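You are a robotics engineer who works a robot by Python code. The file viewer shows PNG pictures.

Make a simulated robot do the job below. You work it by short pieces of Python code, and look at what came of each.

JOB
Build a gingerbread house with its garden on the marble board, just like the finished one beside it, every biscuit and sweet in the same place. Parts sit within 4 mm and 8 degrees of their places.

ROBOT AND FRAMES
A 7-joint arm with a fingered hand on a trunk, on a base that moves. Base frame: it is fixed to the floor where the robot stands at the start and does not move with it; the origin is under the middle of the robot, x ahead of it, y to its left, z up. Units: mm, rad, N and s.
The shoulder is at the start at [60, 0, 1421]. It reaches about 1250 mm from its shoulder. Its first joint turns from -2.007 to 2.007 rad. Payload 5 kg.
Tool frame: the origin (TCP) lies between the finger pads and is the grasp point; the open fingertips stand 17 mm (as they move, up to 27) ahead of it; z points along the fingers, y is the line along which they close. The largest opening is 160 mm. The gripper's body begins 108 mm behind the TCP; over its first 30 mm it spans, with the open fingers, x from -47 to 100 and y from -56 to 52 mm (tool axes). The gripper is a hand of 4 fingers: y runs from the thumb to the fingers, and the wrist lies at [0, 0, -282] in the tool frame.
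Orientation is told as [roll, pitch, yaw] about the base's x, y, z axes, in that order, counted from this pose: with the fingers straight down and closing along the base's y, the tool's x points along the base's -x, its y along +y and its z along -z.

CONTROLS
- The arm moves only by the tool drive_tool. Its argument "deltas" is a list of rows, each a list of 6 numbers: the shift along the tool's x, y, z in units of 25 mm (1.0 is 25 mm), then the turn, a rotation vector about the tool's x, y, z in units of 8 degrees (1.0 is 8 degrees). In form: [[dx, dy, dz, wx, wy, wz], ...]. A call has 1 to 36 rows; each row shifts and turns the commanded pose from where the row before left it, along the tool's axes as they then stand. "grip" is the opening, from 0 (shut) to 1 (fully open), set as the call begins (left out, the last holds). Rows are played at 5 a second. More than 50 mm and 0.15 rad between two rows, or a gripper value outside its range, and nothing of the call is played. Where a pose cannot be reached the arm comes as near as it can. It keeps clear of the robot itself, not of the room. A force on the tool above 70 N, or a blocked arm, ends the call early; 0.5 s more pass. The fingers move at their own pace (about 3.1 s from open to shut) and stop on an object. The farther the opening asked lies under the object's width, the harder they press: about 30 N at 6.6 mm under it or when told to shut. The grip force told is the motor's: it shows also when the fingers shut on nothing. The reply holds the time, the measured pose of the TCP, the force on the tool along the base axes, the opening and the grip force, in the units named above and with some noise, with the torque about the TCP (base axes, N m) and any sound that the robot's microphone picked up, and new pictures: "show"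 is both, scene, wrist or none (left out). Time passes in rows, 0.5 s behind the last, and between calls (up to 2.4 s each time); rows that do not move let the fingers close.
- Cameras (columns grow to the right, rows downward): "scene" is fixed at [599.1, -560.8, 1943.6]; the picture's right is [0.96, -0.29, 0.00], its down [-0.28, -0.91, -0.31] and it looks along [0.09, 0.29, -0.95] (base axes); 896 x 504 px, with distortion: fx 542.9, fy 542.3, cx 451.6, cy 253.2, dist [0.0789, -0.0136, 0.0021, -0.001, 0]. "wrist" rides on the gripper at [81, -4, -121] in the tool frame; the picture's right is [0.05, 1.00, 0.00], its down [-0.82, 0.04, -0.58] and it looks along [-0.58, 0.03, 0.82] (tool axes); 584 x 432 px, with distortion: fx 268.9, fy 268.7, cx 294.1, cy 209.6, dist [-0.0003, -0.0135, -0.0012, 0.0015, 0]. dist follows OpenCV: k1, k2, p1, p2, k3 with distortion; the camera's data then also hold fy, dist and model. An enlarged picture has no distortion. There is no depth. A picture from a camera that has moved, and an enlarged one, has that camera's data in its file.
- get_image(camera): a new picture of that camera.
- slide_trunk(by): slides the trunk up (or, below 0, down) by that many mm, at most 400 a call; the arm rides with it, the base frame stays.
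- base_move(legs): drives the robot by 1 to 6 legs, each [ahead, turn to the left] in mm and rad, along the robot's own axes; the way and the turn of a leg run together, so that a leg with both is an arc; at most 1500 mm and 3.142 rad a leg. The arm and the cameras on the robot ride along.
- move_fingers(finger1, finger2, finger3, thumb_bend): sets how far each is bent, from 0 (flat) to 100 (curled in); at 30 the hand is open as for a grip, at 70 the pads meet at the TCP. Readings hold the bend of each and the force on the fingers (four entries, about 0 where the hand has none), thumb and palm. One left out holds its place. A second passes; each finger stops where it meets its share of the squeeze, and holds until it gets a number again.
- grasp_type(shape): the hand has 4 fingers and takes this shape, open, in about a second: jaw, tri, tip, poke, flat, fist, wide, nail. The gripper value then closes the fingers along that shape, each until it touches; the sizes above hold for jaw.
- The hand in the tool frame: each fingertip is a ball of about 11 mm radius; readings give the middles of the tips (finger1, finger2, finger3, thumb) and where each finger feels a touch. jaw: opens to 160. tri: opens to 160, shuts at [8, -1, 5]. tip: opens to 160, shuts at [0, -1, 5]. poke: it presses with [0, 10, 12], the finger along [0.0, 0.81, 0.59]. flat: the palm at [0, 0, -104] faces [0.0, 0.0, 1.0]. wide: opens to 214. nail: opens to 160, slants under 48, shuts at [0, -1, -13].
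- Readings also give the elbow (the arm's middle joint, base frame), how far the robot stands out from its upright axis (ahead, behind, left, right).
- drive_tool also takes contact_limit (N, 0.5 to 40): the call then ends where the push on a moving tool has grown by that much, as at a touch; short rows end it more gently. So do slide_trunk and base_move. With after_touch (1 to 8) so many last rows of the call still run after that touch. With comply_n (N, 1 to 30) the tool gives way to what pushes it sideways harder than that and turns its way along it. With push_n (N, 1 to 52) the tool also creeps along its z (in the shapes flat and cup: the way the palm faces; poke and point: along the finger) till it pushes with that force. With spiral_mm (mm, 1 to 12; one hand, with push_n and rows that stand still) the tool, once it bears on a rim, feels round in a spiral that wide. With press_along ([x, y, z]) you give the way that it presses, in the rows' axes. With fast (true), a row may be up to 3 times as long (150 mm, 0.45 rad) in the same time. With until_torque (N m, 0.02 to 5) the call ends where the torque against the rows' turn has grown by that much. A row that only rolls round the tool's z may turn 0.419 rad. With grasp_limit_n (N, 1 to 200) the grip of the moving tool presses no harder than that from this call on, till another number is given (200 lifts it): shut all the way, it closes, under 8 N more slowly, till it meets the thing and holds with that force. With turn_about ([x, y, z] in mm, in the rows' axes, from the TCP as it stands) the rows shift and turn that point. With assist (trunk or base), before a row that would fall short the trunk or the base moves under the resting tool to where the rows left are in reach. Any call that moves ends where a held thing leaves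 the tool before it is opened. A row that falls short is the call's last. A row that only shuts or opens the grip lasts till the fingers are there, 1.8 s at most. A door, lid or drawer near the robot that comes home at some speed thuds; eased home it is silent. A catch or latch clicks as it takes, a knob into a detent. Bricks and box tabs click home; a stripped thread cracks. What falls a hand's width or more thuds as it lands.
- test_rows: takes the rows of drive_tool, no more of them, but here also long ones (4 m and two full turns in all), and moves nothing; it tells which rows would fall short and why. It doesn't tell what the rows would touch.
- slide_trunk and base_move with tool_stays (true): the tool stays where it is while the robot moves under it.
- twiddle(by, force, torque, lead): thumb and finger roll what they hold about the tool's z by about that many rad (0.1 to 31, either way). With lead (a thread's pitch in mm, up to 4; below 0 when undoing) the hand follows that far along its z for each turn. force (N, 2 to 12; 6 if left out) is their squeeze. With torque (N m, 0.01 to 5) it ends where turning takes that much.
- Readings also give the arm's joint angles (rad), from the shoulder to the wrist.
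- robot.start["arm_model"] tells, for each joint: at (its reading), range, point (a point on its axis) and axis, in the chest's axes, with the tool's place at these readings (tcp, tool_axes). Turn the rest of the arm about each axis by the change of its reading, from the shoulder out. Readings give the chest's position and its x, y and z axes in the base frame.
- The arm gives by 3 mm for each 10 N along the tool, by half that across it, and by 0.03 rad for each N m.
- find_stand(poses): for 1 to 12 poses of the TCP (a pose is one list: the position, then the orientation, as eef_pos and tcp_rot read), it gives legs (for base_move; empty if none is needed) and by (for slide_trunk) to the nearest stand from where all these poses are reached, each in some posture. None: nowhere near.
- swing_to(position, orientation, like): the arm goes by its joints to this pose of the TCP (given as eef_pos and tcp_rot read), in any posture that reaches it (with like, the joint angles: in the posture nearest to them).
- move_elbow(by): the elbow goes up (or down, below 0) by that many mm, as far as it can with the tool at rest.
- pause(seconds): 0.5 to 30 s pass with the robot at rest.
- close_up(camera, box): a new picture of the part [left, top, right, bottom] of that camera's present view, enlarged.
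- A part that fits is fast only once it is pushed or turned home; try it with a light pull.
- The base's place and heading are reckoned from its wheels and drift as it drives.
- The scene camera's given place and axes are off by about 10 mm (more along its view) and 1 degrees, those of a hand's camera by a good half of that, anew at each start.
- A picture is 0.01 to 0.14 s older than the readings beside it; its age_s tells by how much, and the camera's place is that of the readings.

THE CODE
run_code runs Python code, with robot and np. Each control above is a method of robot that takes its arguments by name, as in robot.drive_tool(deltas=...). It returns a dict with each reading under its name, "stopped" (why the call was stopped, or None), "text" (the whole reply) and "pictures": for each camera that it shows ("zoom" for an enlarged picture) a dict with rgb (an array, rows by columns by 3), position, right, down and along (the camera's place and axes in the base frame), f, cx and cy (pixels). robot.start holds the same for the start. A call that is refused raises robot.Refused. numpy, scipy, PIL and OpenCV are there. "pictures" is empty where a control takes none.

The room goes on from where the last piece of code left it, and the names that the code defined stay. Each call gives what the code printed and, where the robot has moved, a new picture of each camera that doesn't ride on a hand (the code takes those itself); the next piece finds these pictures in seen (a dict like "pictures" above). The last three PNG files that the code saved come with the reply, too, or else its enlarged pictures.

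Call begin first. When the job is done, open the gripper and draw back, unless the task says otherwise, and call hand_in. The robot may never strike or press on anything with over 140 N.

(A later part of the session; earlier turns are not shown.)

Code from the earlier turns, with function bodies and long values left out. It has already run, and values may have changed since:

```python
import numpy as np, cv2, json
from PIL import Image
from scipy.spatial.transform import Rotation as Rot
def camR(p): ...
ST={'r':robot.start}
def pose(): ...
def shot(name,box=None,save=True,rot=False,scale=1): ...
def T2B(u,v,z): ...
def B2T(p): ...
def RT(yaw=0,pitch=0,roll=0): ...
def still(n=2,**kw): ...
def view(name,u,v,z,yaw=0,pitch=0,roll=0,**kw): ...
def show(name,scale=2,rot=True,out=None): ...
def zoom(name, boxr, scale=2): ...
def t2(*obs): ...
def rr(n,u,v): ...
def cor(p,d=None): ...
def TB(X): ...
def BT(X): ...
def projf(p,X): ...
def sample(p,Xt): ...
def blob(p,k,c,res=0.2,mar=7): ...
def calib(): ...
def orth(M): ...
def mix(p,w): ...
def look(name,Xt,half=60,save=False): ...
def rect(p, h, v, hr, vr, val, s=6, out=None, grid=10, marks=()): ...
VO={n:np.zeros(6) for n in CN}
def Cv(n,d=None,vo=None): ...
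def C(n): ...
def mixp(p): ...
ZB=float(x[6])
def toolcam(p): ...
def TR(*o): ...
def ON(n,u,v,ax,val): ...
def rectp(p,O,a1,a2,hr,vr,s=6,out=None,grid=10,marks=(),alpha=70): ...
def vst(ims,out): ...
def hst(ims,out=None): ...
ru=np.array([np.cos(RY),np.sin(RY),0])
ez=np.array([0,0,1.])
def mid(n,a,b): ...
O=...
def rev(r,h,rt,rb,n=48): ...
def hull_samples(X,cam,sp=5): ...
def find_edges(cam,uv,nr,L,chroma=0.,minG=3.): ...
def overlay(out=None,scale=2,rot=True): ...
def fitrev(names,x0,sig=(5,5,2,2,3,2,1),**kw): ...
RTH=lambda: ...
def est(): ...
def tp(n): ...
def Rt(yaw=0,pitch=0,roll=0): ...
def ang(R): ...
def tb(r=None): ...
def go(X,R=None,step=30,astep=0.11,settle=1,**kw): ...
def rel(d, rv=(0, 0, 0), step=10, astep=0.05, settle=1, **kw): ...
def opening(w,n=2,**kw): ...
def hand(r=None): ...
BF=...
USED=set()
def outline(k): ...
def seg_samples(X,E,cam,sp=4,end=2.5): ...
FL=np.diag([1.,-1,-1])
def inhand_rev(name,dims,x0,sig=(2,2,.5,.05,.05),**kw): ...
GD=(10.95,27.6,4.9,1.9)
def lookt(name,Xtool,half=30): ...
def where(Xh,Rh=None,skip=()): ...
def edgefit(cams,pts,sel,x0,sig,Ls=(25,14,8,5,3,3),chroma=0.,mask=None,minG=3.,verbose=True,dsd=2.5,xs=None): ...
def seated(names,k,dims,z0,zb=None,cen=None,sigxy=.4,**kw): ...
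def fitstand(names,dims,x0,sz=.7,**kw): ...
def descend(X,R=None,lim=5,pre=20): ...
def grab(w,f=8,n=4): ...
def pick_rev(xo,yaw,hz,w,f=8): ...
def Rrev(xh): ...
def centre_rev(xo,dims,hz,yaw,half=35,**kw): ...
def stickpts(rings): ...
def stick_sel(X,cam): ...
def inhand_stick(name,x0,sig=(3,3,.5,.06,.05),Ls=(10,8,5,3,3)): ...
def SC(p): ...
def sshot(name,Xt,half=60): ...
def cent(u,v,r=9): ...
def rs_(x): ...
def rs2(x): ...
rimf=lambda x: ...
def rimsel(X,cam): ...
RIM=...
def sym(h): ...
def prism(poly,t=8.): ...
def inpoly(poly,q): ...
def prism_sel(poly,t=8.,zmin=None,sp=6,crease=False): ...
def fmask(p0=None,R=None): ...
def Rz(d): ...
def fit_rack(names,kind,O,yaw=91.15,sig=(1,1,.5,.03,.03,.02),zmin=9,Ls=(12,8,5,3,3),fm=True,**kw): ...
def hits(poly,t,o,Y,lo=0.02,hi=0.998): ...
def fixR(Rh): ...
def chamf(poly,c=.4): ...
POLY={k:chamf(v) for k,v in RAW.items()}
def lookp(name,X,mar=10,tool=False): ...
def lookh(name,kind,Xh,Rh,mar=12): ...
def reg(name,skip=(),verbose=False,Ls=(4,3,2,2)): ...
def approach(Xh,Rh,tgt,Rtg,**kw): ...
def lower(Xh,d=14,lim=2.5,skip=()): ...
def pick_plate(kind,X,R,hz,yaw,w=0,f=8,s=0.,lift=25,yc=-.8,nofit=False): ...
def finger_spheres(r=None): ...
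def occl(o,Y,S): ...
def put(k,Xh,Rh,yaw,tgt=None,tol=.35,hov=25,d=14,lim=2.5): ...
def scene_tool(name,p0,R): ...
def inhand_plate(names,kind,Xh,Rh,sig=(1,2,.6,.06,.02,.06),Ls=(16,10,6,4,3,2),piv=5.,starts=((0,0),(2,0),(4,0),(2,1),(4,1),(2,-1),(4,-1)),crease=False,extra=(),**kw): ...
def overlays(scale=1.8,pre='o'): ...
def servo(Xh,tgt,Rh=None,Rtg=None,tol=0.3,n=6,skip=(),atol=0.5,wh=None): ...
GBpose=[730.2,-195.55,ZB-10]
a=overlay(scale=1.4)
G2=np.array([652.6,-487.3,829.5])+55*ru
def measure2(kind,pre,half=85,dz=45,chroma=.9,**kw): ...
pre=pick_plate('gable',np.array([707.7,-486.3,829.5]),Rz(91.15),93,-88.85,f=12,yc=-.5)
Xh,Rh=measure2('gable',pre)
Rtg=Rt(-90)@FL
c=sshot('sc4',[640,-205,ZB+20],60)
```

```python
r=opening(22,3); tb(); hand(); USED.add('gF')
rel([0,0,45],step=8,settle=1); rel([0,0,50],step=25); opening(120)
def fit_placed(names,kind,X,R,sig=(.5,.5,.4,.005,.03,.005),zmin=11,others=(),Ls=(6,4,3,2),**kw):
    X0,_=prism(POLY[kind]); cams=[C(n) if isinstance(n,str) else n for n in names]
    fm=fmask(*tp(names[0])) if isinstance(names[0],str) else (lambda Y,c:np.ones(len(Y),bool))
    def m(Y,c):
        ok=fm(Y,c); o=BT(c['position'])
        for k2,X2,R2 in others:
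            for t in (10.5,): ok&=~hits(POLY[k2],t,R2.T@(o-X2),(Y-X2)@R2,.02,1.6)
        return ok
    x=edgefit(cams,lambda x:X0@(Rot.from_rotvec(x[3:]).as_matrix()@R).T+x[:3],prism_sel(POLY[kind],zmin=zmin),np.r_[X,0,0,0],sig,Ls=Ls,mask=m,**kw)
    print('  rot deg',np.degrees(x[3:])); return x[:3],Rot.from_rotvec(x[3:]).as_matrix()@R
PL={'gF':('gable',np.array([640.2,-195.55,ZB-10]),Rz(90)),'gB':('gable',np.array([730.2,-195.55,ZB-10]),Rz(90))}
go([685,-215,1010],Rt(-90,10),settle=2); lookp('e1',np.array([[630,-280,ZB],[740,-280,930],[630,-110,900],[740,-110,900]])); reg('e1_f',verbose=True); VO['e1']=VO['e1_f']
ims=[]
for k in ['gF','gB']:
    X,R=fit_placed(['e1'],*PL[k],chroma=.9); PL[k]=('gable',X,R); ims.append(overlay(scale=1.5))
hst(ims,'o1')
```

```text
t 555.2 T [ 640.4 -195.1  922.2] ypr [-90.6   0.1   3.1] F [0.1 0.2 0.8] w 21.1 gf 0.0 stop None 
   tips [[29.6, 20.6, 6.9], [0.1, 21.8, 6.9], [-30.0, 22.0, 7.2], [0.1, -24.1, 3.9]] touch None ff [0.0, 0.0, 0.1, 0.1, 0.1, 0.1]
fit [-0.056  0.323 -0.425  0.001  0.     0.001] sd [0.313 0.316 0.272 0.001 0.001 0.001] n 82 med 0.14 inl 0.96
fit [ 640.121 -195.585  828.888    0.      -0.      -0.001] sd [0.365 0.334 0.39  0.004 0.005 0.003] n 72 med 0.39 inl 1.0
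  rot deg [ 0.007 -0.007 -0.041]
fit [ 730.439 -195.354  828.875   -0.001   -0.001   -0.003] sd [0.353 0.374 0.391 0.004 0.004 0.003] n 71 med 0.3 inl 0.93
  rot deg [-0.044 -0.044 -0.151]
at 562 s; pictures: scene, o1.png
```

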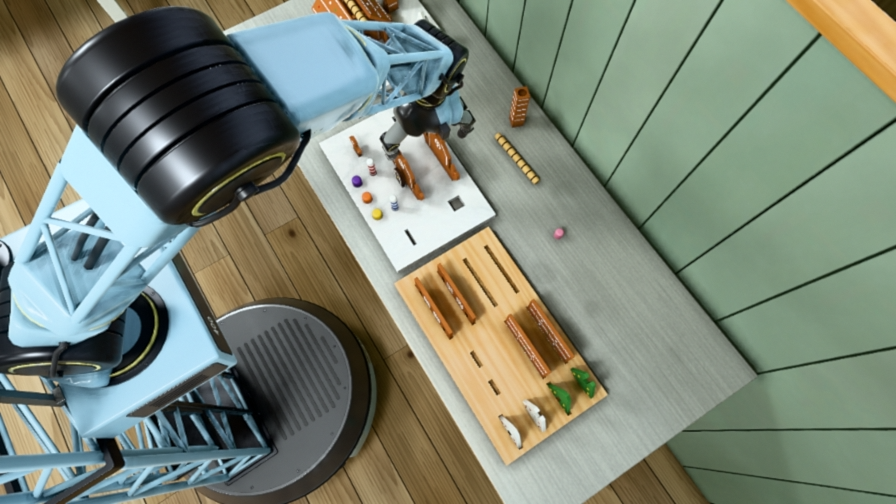

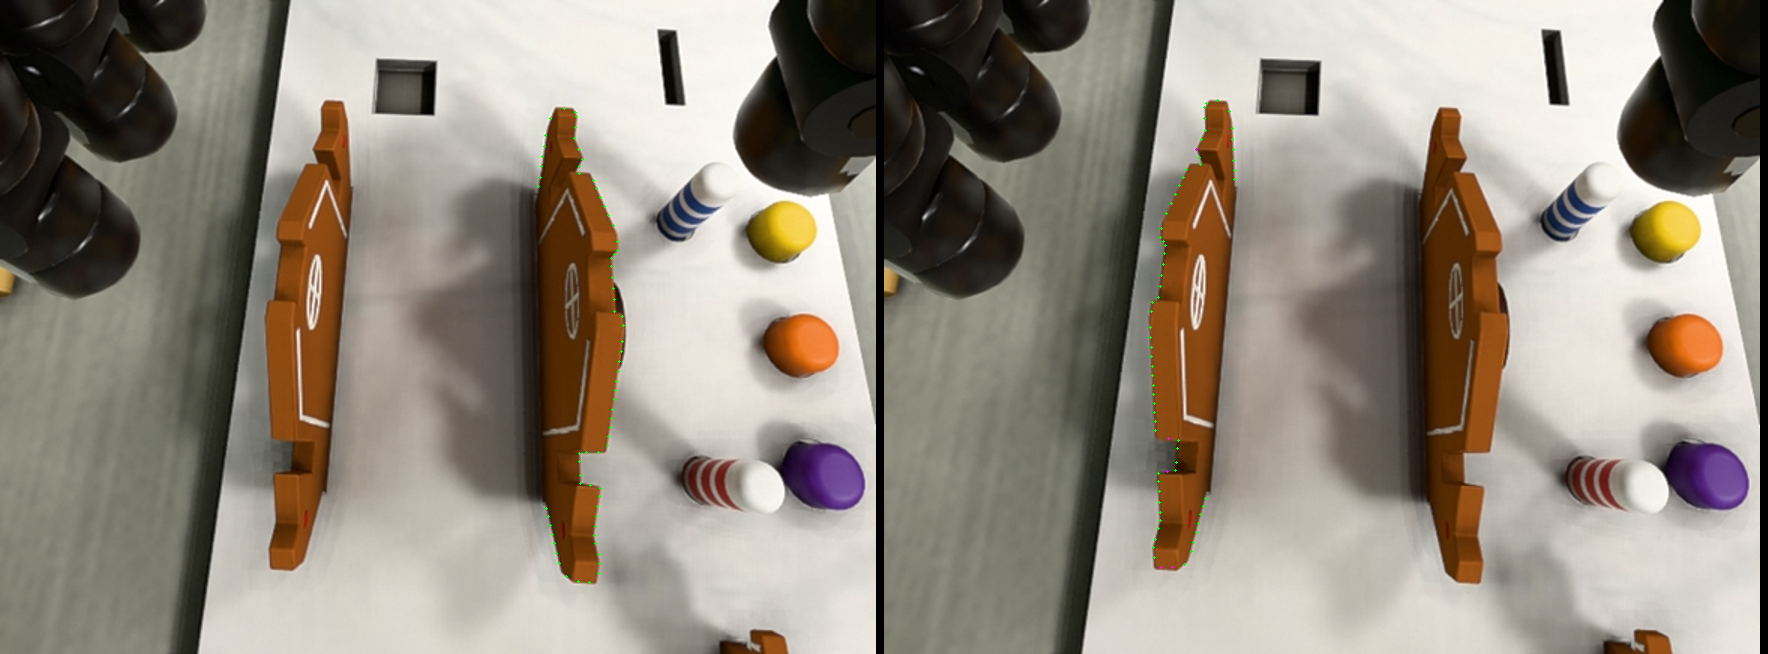

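```python
PR={'purple':(GD,[542.17,-149.58,828.9]),'orange':(GD,[542.24,-195.66,828.9]),'yellow':(GD,[542.12,-241.8,828.9])}
HELD={}
def reg(name,skip=(),verbose=False,Ls=(4,3,2,2),sig=(.6,.6,.6,.001,.001,.001)):
    VO.pop(name,None); c=C(name); Xs=list(rimf(RIM)); cp=BT(c['position']); E=[]; p0,Rp=tp(name)
    for k in BF:
        if k in USED or k in skip: continue
        o=outline(k); n0=len(Xs); Xs+=list(o); E+=[(n0+i,n0+(i+1)%len(o)) for i in range(len(o))]
    parts=[]
    for k,(kind,X,R) in PL.items():
        if k in skip: continue
        Q=prism(POLY[kind])[0]@R.T+X; parts.append((k,len(Xs),len(Q),prism_sel(POLY[kind],zmin=12 if kind in('gable','low') else 1,sp=5))); Xs+=list(Q)
    for k,(dims,X) in PR.items():
        Q=rev(*dims)+X; parts.append((k,len(Xs),len(Q),None)); Xs+=list(Q)
    Xs=np.array(Xs); fm=fmask(p0,Rp); img=cv2.GaussianBlur(c['rgb'],(0,0),.6); H,W=img.shape[:2]
    def px(uv): return cv2.remap(img,uv[None,:,0].astype(np.float32),uv[None,:,1].astype(np.float32),cv2.INTER_LINEAR)[0].astype(float)
    def sel(X,cam):
        out=[]
        for rim,S in enumerate([seg_samples(X,E,cam) if E else [],rimsel(X,cam)]):
            if len(S)==0: continue
            i,j,t=S[:,0].astype(int),S[:,1].astype(int),S[:,2:3]; Y=X[i]*(1-t)+X[j]*t; d=X[j]-X[i]; d/=np.linalg.norm(d,axis=1)[:,None]; n=np.c_[d[:,1],-d[:,0],0*d[:,0]]*(-1 if rim else 1)
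            a=sample(cam,(Y+2.5*n)[None])[0].astype(float); b=sample(cam,(Y-2*n)[None])[0].astype(float)
            ok=(a.min(1)>110)&(np.ptp(a,axis=1)<25)&(b.mean(1)<a.mean(1)-15)&(np.ptp(b,axis=1)<35)
            if rim: ok&=b.mean(1)>70
            out.append(S[ok&fm(Y,cam)])
        for k,n0,m,ps in parts:
            Q=X[n0:n0+m]; dep=(TB(Q)-cam['position'])@cam['along']
            if dep.min()<30: continue
            uq=projf(cam,TB(Q))
            if abs(uq-[W/2,H/2]).max()>3*W: continue
            S=ps(Q,cam) if ps else hull_samples(Q,cam)
            if len(S)==0: continue
            i,j,t=S[:,0].astype(int),S[:,1].astype(int),S[:,2:3]; Y=Q[i]*(1-t)+Q[j]*t
            uv=projf(cam,TB(Y)); tg=projf(cam,TB(Y+.01*(Q[j]-Q[i])))-uv; tg/=np.linalg.norm(tg,axis=1)[:,None]+1e-12; nr=np.c_[tg[:,1],-tg[:,0]]
            a=px(uv+4*nr); b=px(uv-4*nr); sat=lambda q:np.ptp(q,axis=1)/(q.max(1)+15); gray=lambda q:(sat(q)<.2)&(q.min(1)>70)
            ok=((gray(a)&(sat(b)>.45))|(gray(b)&(sat(a)>.45)))&fm(Y,cam)&(Y[:,2]>ZB+3); o=BT(cam['position'])
            oth=[v for kk,v in PL.items() if kk!=k]
            if HELD: oth.append((HELD['kind'],p0+Rp@HELD['X'],Rp@HELD['R']))
            for k2,X2,R2 in oth: ok&=~hits(POLY[k2],11.,R2.T@(o-X2),(Y-X2)@R2,.02,1.8)
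            S=S[ok].copy(); S[:,:2]+=n0; out.append(S)
        return np.vstack(out)
    pts=lambda x:(Xs-cp)@Rot.from_rotvec(x[3:]).as_matrix().T+cp+x[:3]
    x=edgefit([c],pts,sel,np.zeros(6),sig,Ls=Ls,verbose=verbose,dsd=0.9)
    Rm=RTH()@Rot.from_rotvec(x[3:]).as_matrix()@RTH().T; Rc=camR(c); Rn=Rc@Rm
    VO[name]=np.r_[-TB(x[:3]),Rot.from_matrix(Rn@Rc.T).as_rotvec()]
    reg.n=sum(len(d[1]) for d in edgefit.last[0])
    return tp(name)
print(tp('e1')[0]); print(reg('e1_f',verbose=True)[0]); a=overlay(scale=1.5)
opening(20)
W2=O['w2']+5.0*ru-8*ez; W1=O['w1']+5.0*ru-8*ez; print(W1,W2)
go([W2[0],-420,1010],Rt(-88.85),settle=0); go([W2[0]+.5,W2[1],935],Rt(-88.85),settle=2); tb()
lookp('d2',prism(POLY['wall'])[0]@Rz(91.15).T+W2)
Xd,Rd=fit_rack(['d2'],'wall',W2); hst([a,overlay(scale=1.5)],'o1')
```

```text
[ 685.727 -214.669 1009.853]
fit [ 0.036  0.412 -0.18   0.001  0.     0.   ] sd [0.199 0.254 0.201 0.001 0.001 0.001] n 185 med 0.18 inl 0.96
[ 685.652 -214.763 1009.612]
[ 538.004 -489.436  829.5  ] [ 592.995 -488.423  829.5  ]
t 568.2 T [ 594.  -486.8  934.8] ypr [-88.5  -0.1   0.2] F [-0.1 -0.1  0.3] w 20.0 gf 0.1 stop None 
fit [ 592.822 -488.944  829.644    0.001   -0.011   -0.001] sd [0.377 0.59  0.461 0.02  0.007 0.002] n 87 med 0.15 inl 0.93
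  rot deg [ 0.056 -0.641 -0.054]
at 568 s; pictures: scene, o1.png
```

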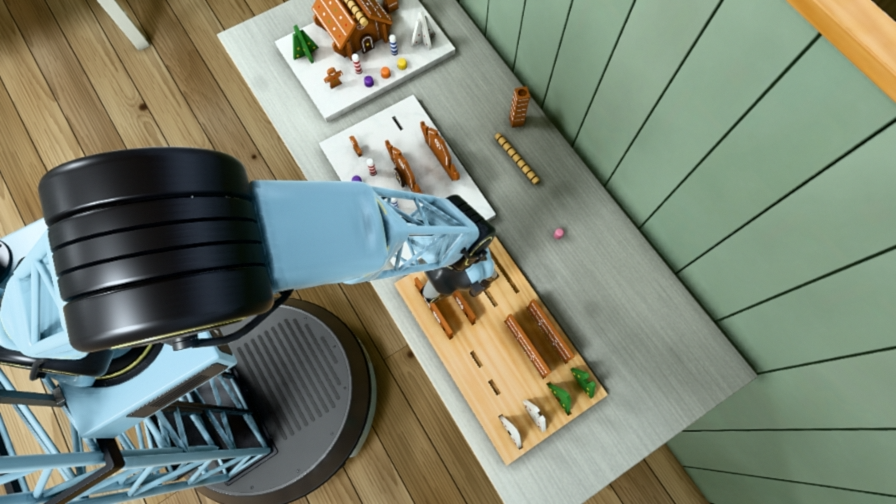

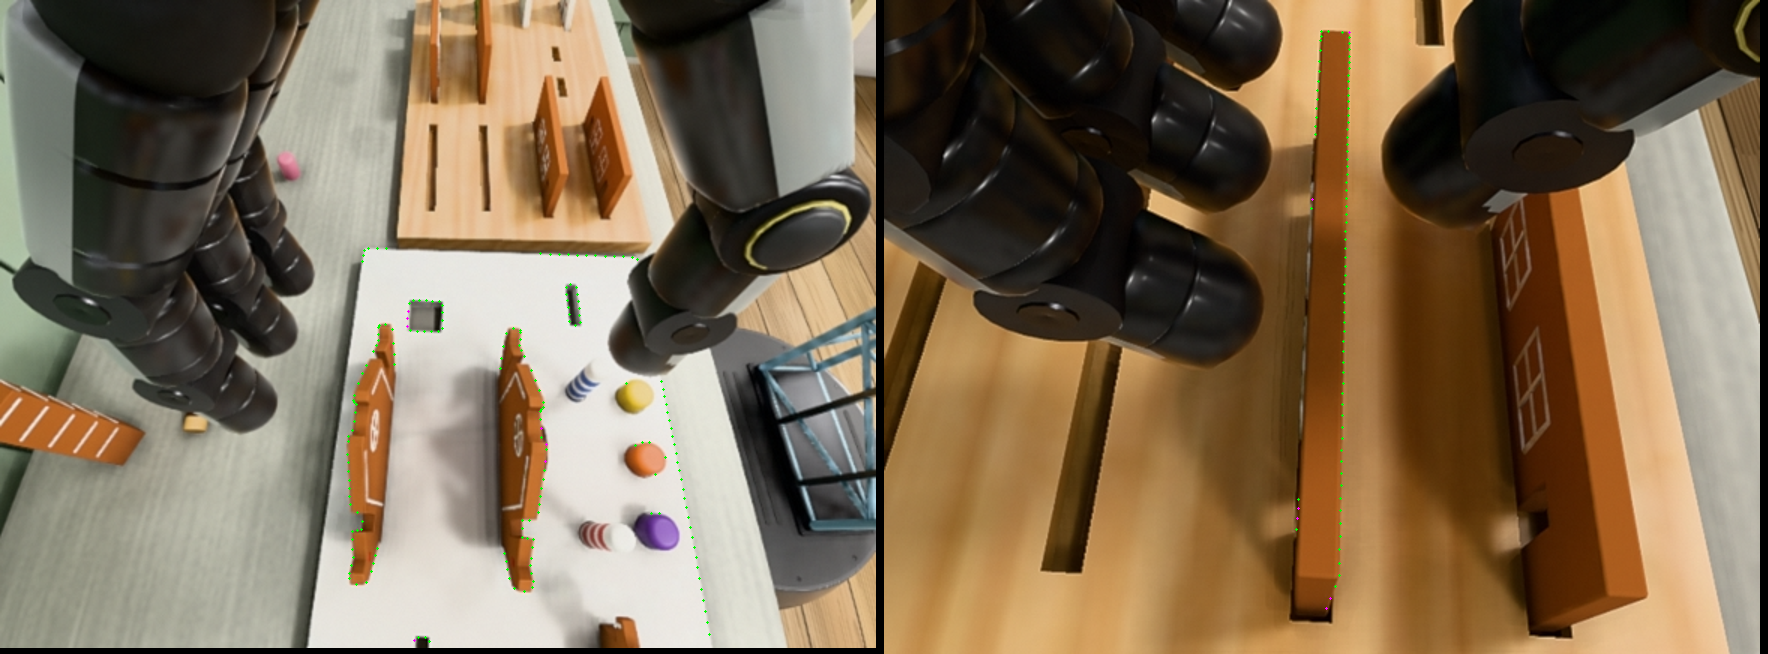

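```python
pre=pick_plate('wall',np.array([592.8,-488.6,829.5]),Rz(91.15),59,-88.85,f=12,yc=-.5); print(pre[0])
rel([0,0,125],step=20)
go([620,-300,1050],Rt(-90),step=25,settle=0)
go([600,-310,975],Rt(-90,0,2.4),step=20,settle=2); tb(); hand()
HELD.update(kind='wall',X=pre[0],R=pre[1])
Xh,Rh=measure2('wall',pre,dz=30); HELD.update(X=Xh,R=Rh)
```

```text
t 571.2 T [ 595.1 -490.7  887.8] ypr [-88.8  -0.1   0. ] F [-0.3 -0.1 -0.2] w 20.0 gf 0.1 stop None 
fit [ 593.027 -488.675  829.541   -0.001   -0.002   -0.001] sd [0.449 0.607 0.39  0.009 0.008 0.002] n 84 med 0.09 inl 0.9
  rot deg [-0.034 -0.098 -0.029]
  in tool [ 1.923 -2.245  4.171]
fit [ 593.375 -488.835  829.601   -0.001   -0.004   -0.   ] sd [0.264 0.534 0.372 0.009 0.005 0.002] n 117 med 0.33 inl 0.92
  rot deg [-0.057 -0.224 -0.002]
  in tool [-1.157 -0.798  3.918]
   tips [[29.9, 20.3, 5.9], [-0.2, 20.7, 6.8], [-29.8, 20.5, 6.2], [0.0, -23.2, 4.2]] touch None ff [0.1, 0.1, 0.0, 0.1, 0.0, 0.0]
t 574.3 T [ 594.7 -488.   888.3] ypr [-88.9  -0.1   0. ] F [ 0.5  0.7 -0.3] w 3.2 gf 11.9 stop None 
   tips [[29.8, 11.7, 7.2], [-0.1, 12.4, 5.5], [-30.2, 12.3, 6.0], [-0.2, -14.2, 4.1]] touch [[30.1, 4.2, 5.8], [-0.7, 3.5, 5.8], [-30.5, 3.8, 5.8], [-0.4, -3.7, 4.1]] ff [4.3, 3.4, 3.7, 0.0, 11.0, 0.0]
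t 576.5 T [ 593.9 -488.6  912.2] ypr [-88.8  -0.1   0. ] F [ 1.2  0.2 -0.4] w 3.1 gf 11.3 stop None 
   tips [[29.8, 11.7, 7.2], [-0.1, 12.4, 5.5], [-30.2, 12.3, 6.0], [-0.2, -14.2, 4.1]] touch [[30.1, 2.7, 6.0], [0.3, 4.0, 5.1], [-29.9, 4.2, 6.6], [0.0, -3.3, 5.0]] ff [3.8, 3.3, 3.8, 0.0, 11.0, 0.1]
[-1.234 -0.527 57.917]
t 582.0 T [ 600.5 -309.   976.6] ypr [-90.1   0.5   2.2] F [-0.6  0.3 -0.3] w 3.1 gf 12.0 stop None 
   tips [[29.8, 11.7, 7.2], [-0.1, 12.4, 5.5], [-30.2, 12.3, 6.0], [-0.2, -14.2, 4.1]] touch [[29.5, 3.4, 6.4], [0.1, 3.6, 5.3], [-30.0, 3.8, 6.7], [-0.4, -4.1, 5.5]] ff [3.9, 3.3, 3.8, 0.0, 10.9, 0.0]
  bottom [-1.021 -3.463 57.728] rot [ 3.296 -0.005 -0.272] score 137.7 n 219 med 0.24
  bottom [-0.449 -2.433 57.605] rot [ 2.377  0.13  -0.337] score 111.3 n 183 med 0.28
at 582 s; pictures: scene, o1.png, o2.png
```

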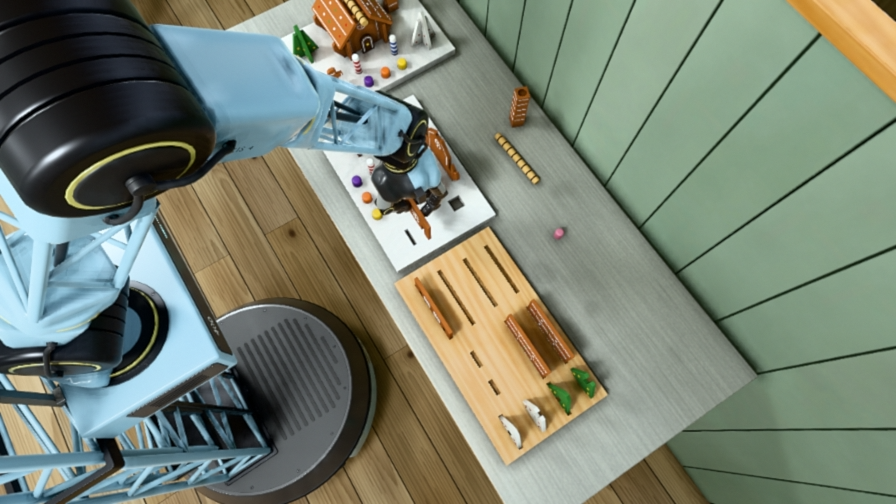

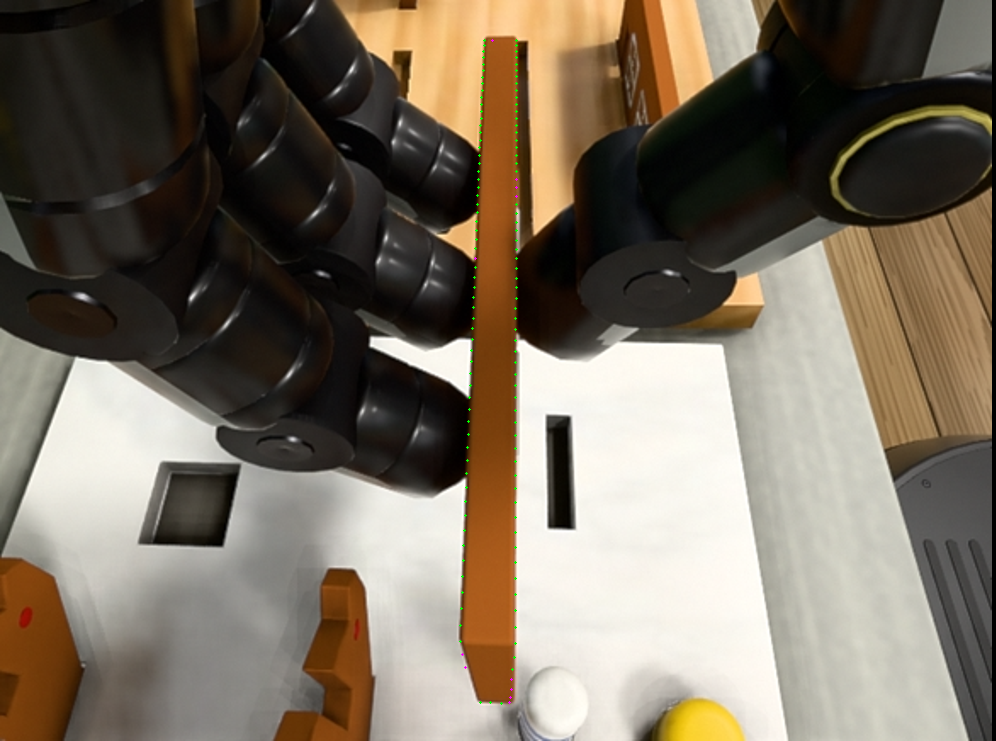

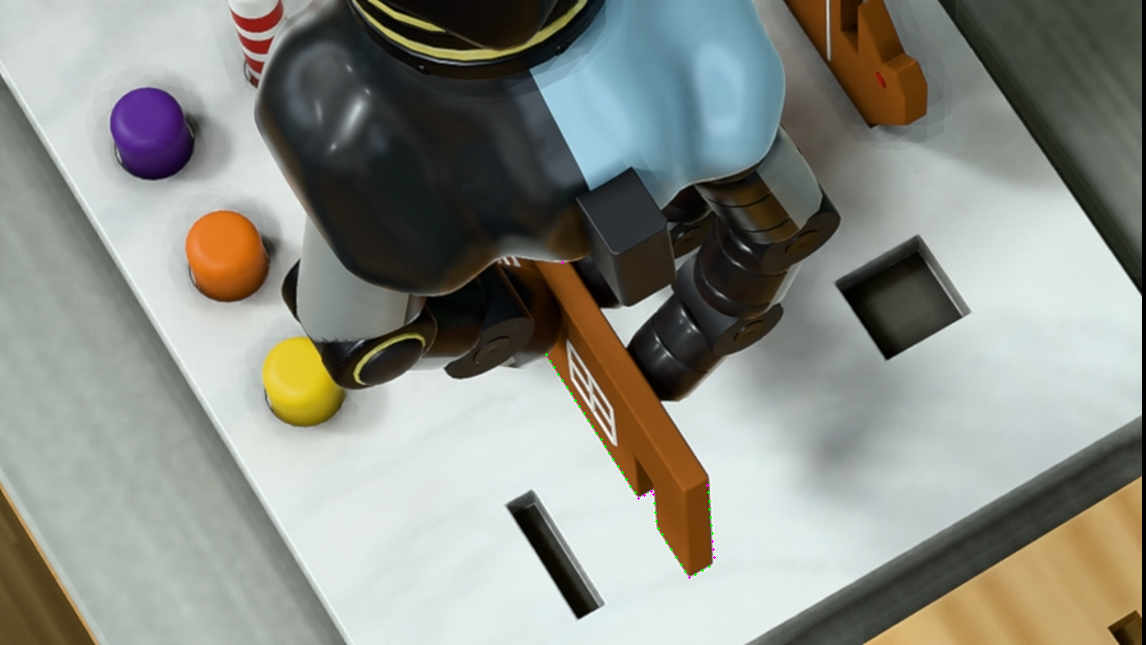

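```python
Xh,Rh=inhand_plate(['h2'],'wall',*pre,chroma=.9); HELD.update(X=Xh,R=Rh)
rel([0,0,50],step=20)
Rtg=Rt(0)@FL; cu=685.28; cv_=-195.5
approach(Xh,Rh,[cu,cv_+48,ZB+125],Rtg,step=20,astep=.08)
approach(Xh,Rh,[cu,cv_+49.5,ZB+55],Rtg,step=10,contact_limit=4); tb(); hand()
lookh('h2','wall',Xh,Rh)
Xh,Rh=inhand_plate(['h2'],'wall',Xh,Rh,chroma=.9,starts=((0,0),(.7,0),(-.7,0)),Ls=(6,4,3,2)); HELD.update(X=Xh,R=Rh); overlay('o1',1.7)
p0,R=reg('h2_f',verbose=True); print(p0+R@Xh,ang(R@Rh@FL)); overlay('o2',1.9)
c=sshot('sc4',[cu,cv_+48,ZB+60],75); Image.fromarray(c['rgb']).save('o3.png')
```

```text
bottom [-1.021 -3.463 57.728] rot [ 3.296 -0.005 -0.272] score 137.7 n 219 med 0.24
t 591.4 T [ 684.5 -145.3  949.6] ypr [-0.2  0.1  3.2] F [ 1.   0.  -0.7] w 3.5 gf 12.1 stop None 
   tips [[30.3, 12.3, 5.9], [-0.1, 12.4, 5.5], [-30.2, 12.3, 6.0], [-0.2, -14.2, 4.1]] touch [[29.8, 3.1, 6.3], [0.2, 2.4, 5.7], [-29.6, 3.8, 6.4], [-0.2, -3.4, 5.1]] ff [4.1, 4.0, 3.6, 0.1, 11.6, 0.0]
  bottom [-0.289 -3.841 57.725] rot [ 3.611  0.382 -0.649] score 137.7 n 212 med 0.16
fit [ 0.338 -0.835 -0.341  0.     0.     0.002] sd [0.129 0.199 0.127 0.001 0.001 0.001] n 173 med 0.16 inl 0.97
[ 684.511 -145.24   892.17 ] [ 0.362  0.478 -0.385]
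at 591 s; pictures: scene, o1.png, o2.png, o3.png
```

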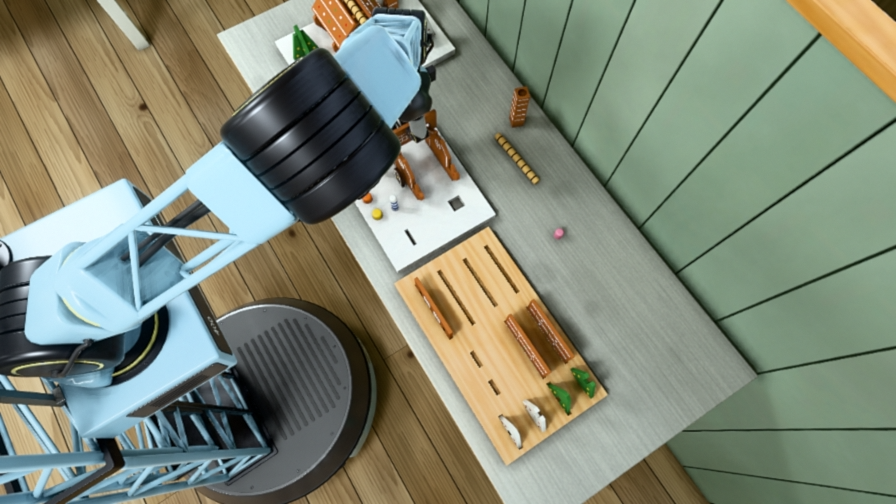

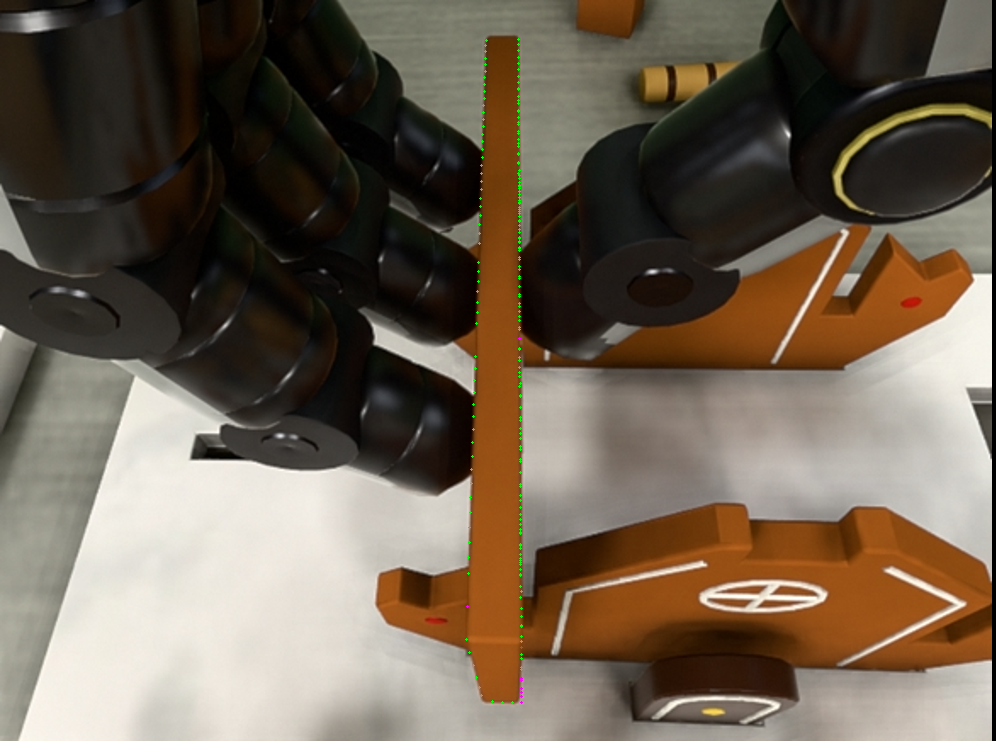

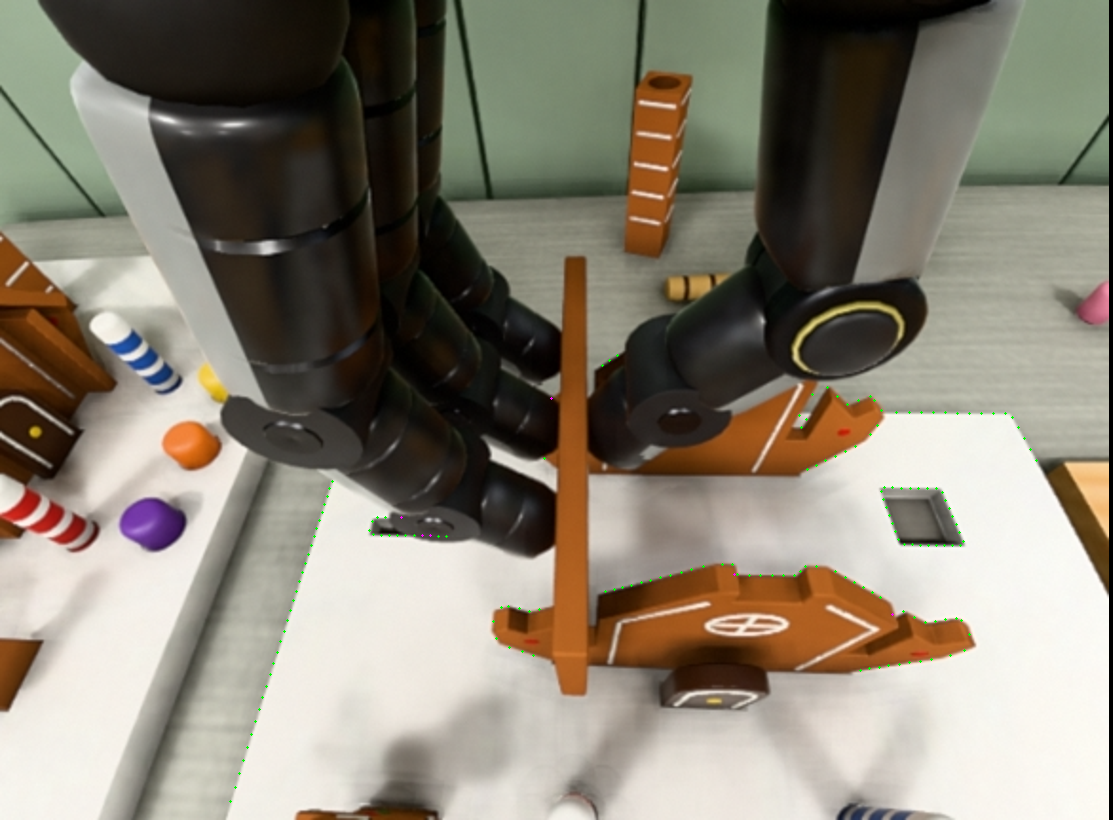

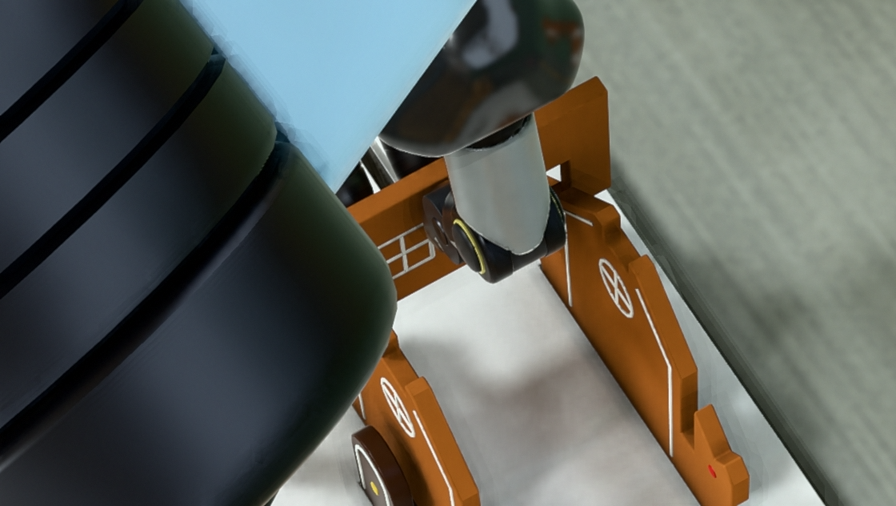

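```python
servo(Xh,[cu,cv_+48.2,ZB+44],Rh,Rtg,tol=.45,atol=np.array([.8,.6,.4]))
r=rel([0,0,-20],step=1.5,contact_limit=3); tb(); hand(); print(where(Xh)[0])
if not r['stopped']:
    r=rel([0,0,-17],step=1.5,contact_limit=3); tb(); hand(); print(where(Xh)[0])
lookh('h3','wall',Xh,Rh,25); show('h3',out='o1',scale=1.7)
c=sshot('sc4',[cu,cv_+48,ZB+40],70); Image.fromarray(c['rgb']).save('o3.png')
```

```text
err [-0.77  2.06  9.3 ] rot [-0.39  0.48  0.36] n 172
  err [-0.71 -0.29  0.75] rot [-0.39  0.48  0.34] n 177
  err [-0.36 -0.12 -0.03] rot [-0.41  0.49  0.34] n 180
t 596.5 T [ 685.6 -147.1  922.1] ypr [-0.3  0.1  3.2] F [ 0.5  0.2 -0.6] w 3.5 gf 11.5 stop None 
   tips [[30.3, 12.3, 5.9], [-0.1, 12.4, 5.5], [-30.2, 12.3, 6.0], [-0.2, -14.2, 4.1]] touch [[29.9, 2.2, 6.2], [-0.8, 3.1, 6.4], [-29.8, 3.9, 6.0], [-0.3, -3.3, 4.9]] ff [4.1, 3.8, 3.6, 0.1, 11.7, 0.0]
[ 685.047 -147.4    863.895]
t 599.3 T [ 685.8 -146.9  904.7] ypr [-0.3  0.1  3.2] F [ 0.1  0.2 -0.2] w 3.8 gf 11.6 stop None 
   tips [[30.2, 12.0, 5.5], [-0.1, 12.4, 5.5], [-30.2, 12.3, 6.0], [0.0, -14.8, 4.1]] touch [[29.9, 2.7, 5.5], [0.1, 2.3, 5.8], [-30.5, 2.9, 6.2], [-0.8, -5.5, 5.2]] ff [3.7, 3.4, 3.6, 0.0, 10.8, 0.0]
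[ 684.982 -147.249  846.754]
at 599 s; pictures: scene, o1.png, o3.png
```

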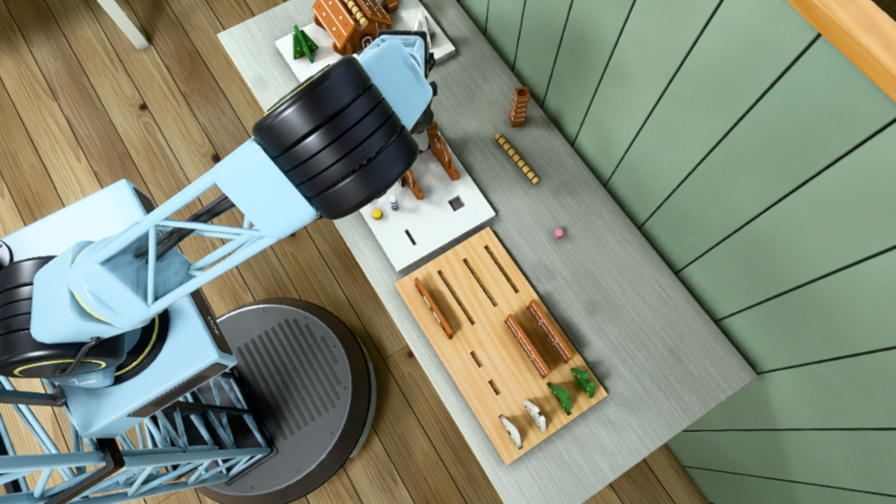

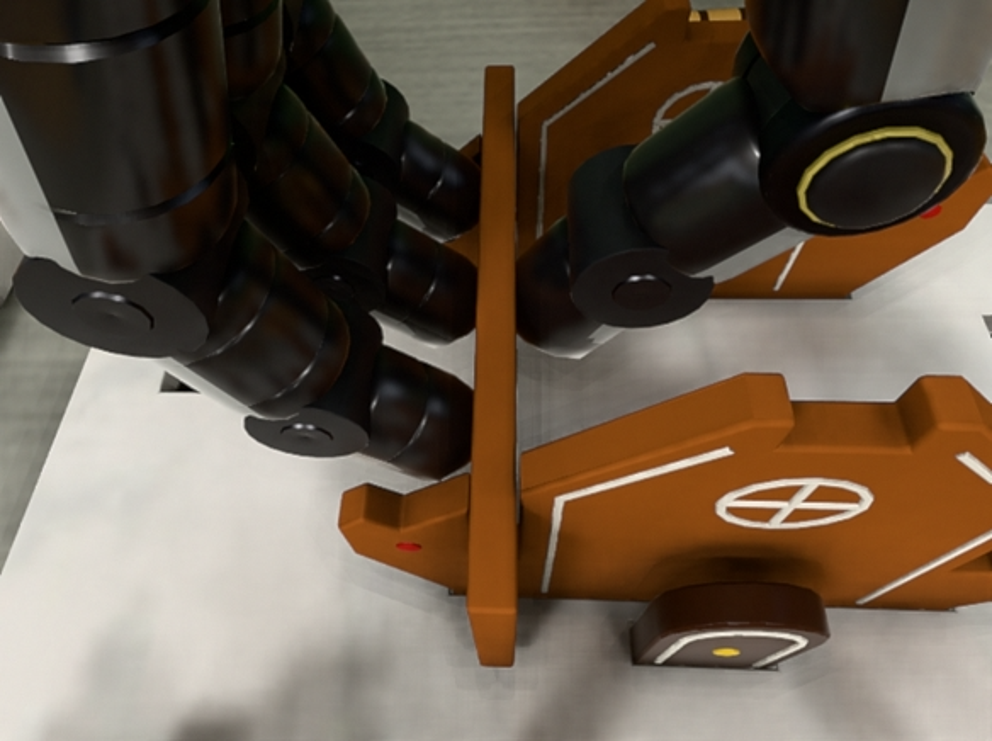

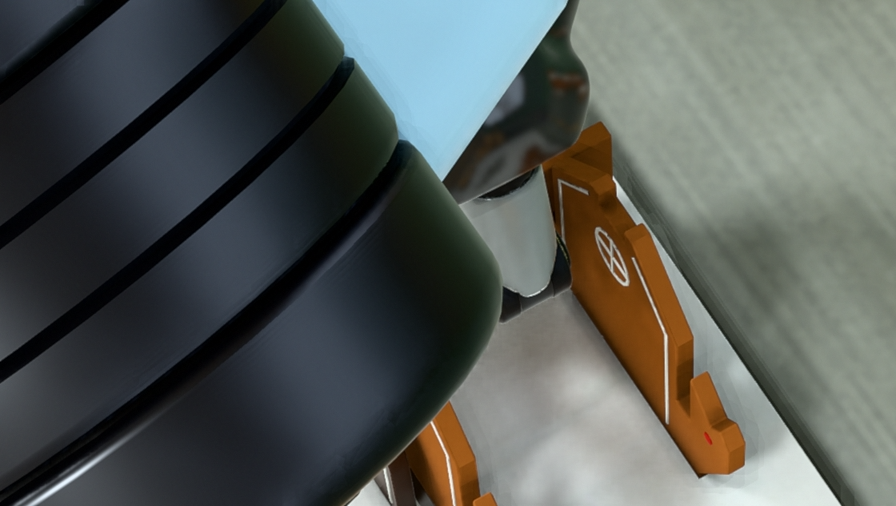

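```python
r=rel([0,0,-10],step=1,contact_limit=2.5); tb(); hand(); X=where(Xh)[0]; print(X)
r=opening(20,3); tb(); hand(); HELD.clear()
rel([0,0,30],step=6,contact_limit=5); rel([0,0,60],step=20,settle=2); tb()
PL['wL']=('wall',np.array([cu,cv_+48,ZB]),Rz(0))
go([675,-215,1010],Rt(0,10),settle=0); opening(120)
lookp('e1',np.array([[615,-270,ZB],[755,-270,900],[615,-115,900],[755,-115,900]])); reg('e1_f',verbose=True,skip=['wL']); VO['e1']=VO['e1_f']
X,R=fit_placed(['e1'],*PL['wL'],sig=(.7,.7,3,.03,.03,.01),zmin=1,others=[PL['gF'],PL['gB']],chroma=.9); overlay('o1',1.8)
```

```text
t 601.7 T [ 685.5 -147.3  898.5] ypr [-0.2  0.1  3.2] F [-0.8 -0.2  1. ] w 4.5 gf 12.6 stop stopped in row 9: the force on the tool changed by as much as was asked; the commanded pose now lies on the row's line, as far along as the tool got 
   tips [[30.2, 12.0, 5.5], [-0.1, 12.4, 5.5], [-30.2, 12.3, 6.0], [0.0, -14.8, 4.1]] touch [[29.5, 3.3, 5.4], [0.5, 3.3, 4.4], [-31.0, 3.7, 5.9], [-0.2, -5.5, 3.6]] ff [3.9, 3.6, 3.8, 0.0, 11.2, 0.0]
[ 685.026 -147.414  839.516]
t 603.8 T [ 685.7 -147.2  898.4] ypr [-0.2  0.1  3.2] F [-0.8  0.6  0. ] w 19.5 gf 0.1 stop None 
   tips [[29.9, 21.1, 6.8], [0.8, 20.1, 6.6], [-30.2, 20.6, 6.3], [-0.1, -23.4, 4.7]] touch None ff [0.0, 0.0, 0.0, 0.0, 0.1, 0.0]
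t 606.5 T [ 684.9 -147.7  987.3] ypr [-0.4  0.3  3.5] F [ 0.2  0.1 -0.1] w 19.5 gf 0.1 stop None 
fit [ 0.342 -0.022 -0.134 -0.    -0.    -0.001] sd [0.227 0.263 0.173 0.001 0.001 0.001] n 158 med 0.17 inl 0.99
fit [ 685.385 -147.442  839.488   -0.006    0.002    0.003] sd [0.462 0.651 1.829 0.013 0.012 0.005] n 48 med 0.05 inl 0.98
  rot deg [-0.354  0.091  0.152]
at 611 s; pictures: scene, o1.png
```

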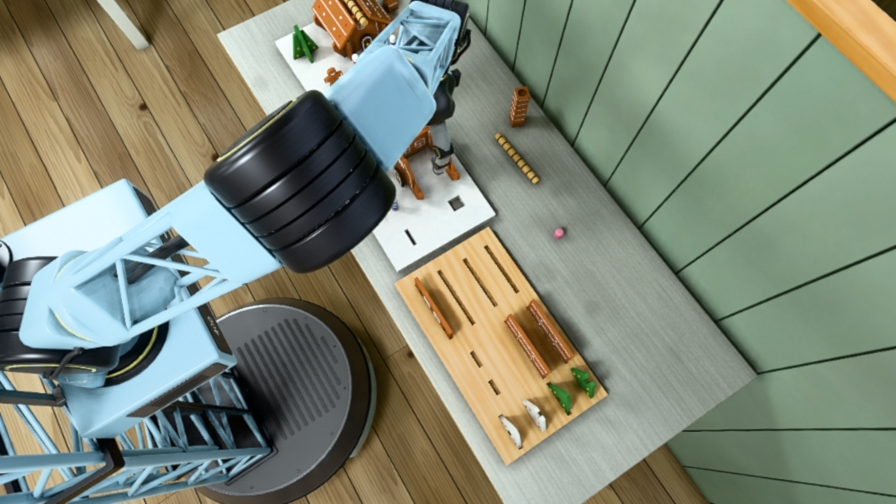

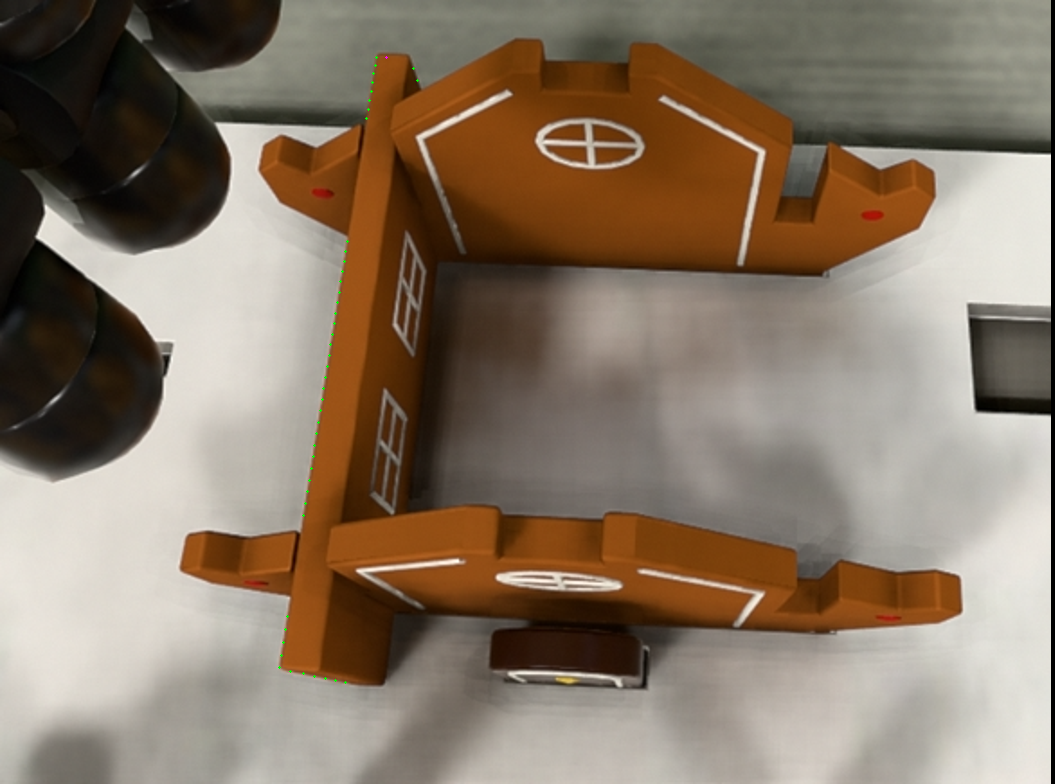

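```python
PL['wL']=('wall',X,R)
opening(20)
go([W1[0]+20,-420,1020],Rt(-88.85),settle=0); go([W1[0]+.5,W1[1],935],Rt(-88.85),settle=2); tb()
lookp('d2',prism(POLY['wall'])[0]@Rz(91.15).T+W1)
Xd,Rd=fit_rack(['d2'],'wall',W1)
if np.linalg.norm(Xd-W1)<2.5 and len(edgefit.last[0][0][1])>50:
    pre=pick_plate('wall',(Xd+W1)/2,Rz(91.15),59,-88.85,f=12,yc=-.5); print(pre[0])
    rel([0,0,125],step=20)
    go([600,-310,1040],Rt(-90),step=25,settle=0)
    go([cu,cv_-48,1030],Rt(-180,0,3),step=20,astep=.08,settle=2); tb(); hand(); print(ST['r']['joint angles'])
    go([cu,cv_-52,985],Rt(-180,0,3),step=20,settle=2); tb()
    lookh('h2','wall',*pre)
    Xh,Rh=inhand_plate(['h2'],'wall',*pre,chroma=.9); HELD.update(kind='wall',X=Xh,R=Rh); overlay('o1',1.7)
    p0,R=reg('h2_f',verbose=True); print(p0+R@Xh,ang(R@Rh@FL)); overlay('o2',1.7)
else: overlay('o1')
```

```text
t 619.6 T [ 537.9 -490.1  934.5] ypr [-88.5  -0.2  -0.2] F [ 0.2  0.1 -1.3] w 19.0 gf 0.0 stop None 
fit [ 537.991 -489.884  829.687   -0.003    0.001   -0.   ] sd [0.581 0.688 0.464 0.024 0.01  0.002] n 134 med 0.27 inl 0.88
  rot deg [-0.154  0.046 -0.005]
t 622.6 T [ 538.2 -487.8  889.3] ypr [-88.9   0.2   0.1] F [ 0.1 -1.1 -0.1] w 19.0 gf 0.0 stop None 
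fit [ 538.21  -489.813  829.659   -0.002   -0.001   -0.   ] sd [0.572 0.592 0.372 0.01  0.01  0.002] n 133 med 0.39 inl 0.9
  rot deg [-0.102 -0.069 -0.007]
  in tool [-0.912 -0.342  5.221]
   tips [[30.0, 20.7, 5.7], [0.6, 19.4, 4.8], [-30.1, 20.1, 7.1], [1.1, -22.7, 3.4]] touch None ff [0.1, 0.1, 0.1, 0.1, 0.0, 0.0]
t 625.0 T [ 538.2 -488.   889. ] ypr [-88.9   0.2   0.1] F [-0.1 -0.2 -0.1] w 5.2 gf 11.5 stop None 
   tips [[30.0, 12.6, 6.1], [0.0, 11.6, 5.6], [-30.1, 12.5, 6.3], [-0.1, -14.0, 4.7]] touch [[30.1, 4.2, 5.4], [-0.4, 4.4, 5.7], [-30.6, 4.1, 6.0], [-0.1, -3.6, 3.9]] ff [3.7, 3.9, 3.5, 0.1, 10.5, 0.0]
t 627.2 T [ 538.  -488.2  913.8] ypr [-88.9   0.2   0.1] F [0.3 0.4 0. ] w 5.2 gf 11.6 stop None 
   tips [[30.0, 12.6, 6.1], [0.0, 11.6, 5.6], [-30.1, 12.5, 6.3], [-0.1, -14.0, 4.7]] touch [[30.4, 4.3, 6.1], [-0.3, 3.8, 6.4], [-29.9, 3.7, 5.0], [-0.3, -4.7, 4.0]] ff [3.5, 3.8, 3.5, 0.2, 10.8, 0.0]
[-1.223 -0.314 59.22 ]
t 635.6 T [ 685.1 -243.6 1030.2] ypr [-179.7    0.1    3. ] F [-0.1  0.  -0.6] w 5.1 gf 12.0 stop None 
   tips [[30.0, 12.6, 6.1], [0.0, 11.6, 5.6], [-30.1, 12.5, 6.3], [-0.1, -15.3, 4.2]] touch [[30.4, 2.7, 6.1], [0.0, 3.1, 5.9], [-29.0, 3.3, 5.3], [0.7, -4.5, 3.5]] ff [3.3, 3.6, 3.4, 0.1, 10.2, 0.0]
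[0.072, 0.508, 0.246, 1.953, -0.262, 0.717, 1.939]
t 636.8 T [ 685.4 -248.1  983.8] ypr [-179.6    0.1    3. ] F [-0.   0.6 -0.9] w 4.7 gf 11.9 stop None 
  bottom [-1.346 -2.522 59.157] rot [ 2.094 -0.424 -0.105] score 80.2 n 125 med 0.27
fit [ 0.131  0.211 -0.192 -0.     0.001  0.002] sd [0.183 0.195 0.16  0.001 0.001 0.001] n 175 med 0.14 inl 0.99
[ 684.104 -249.01   925.148] [-179.714   -0.351    0.94 ]
at 637 s; pictures: scene, o1.png, o2.png
```

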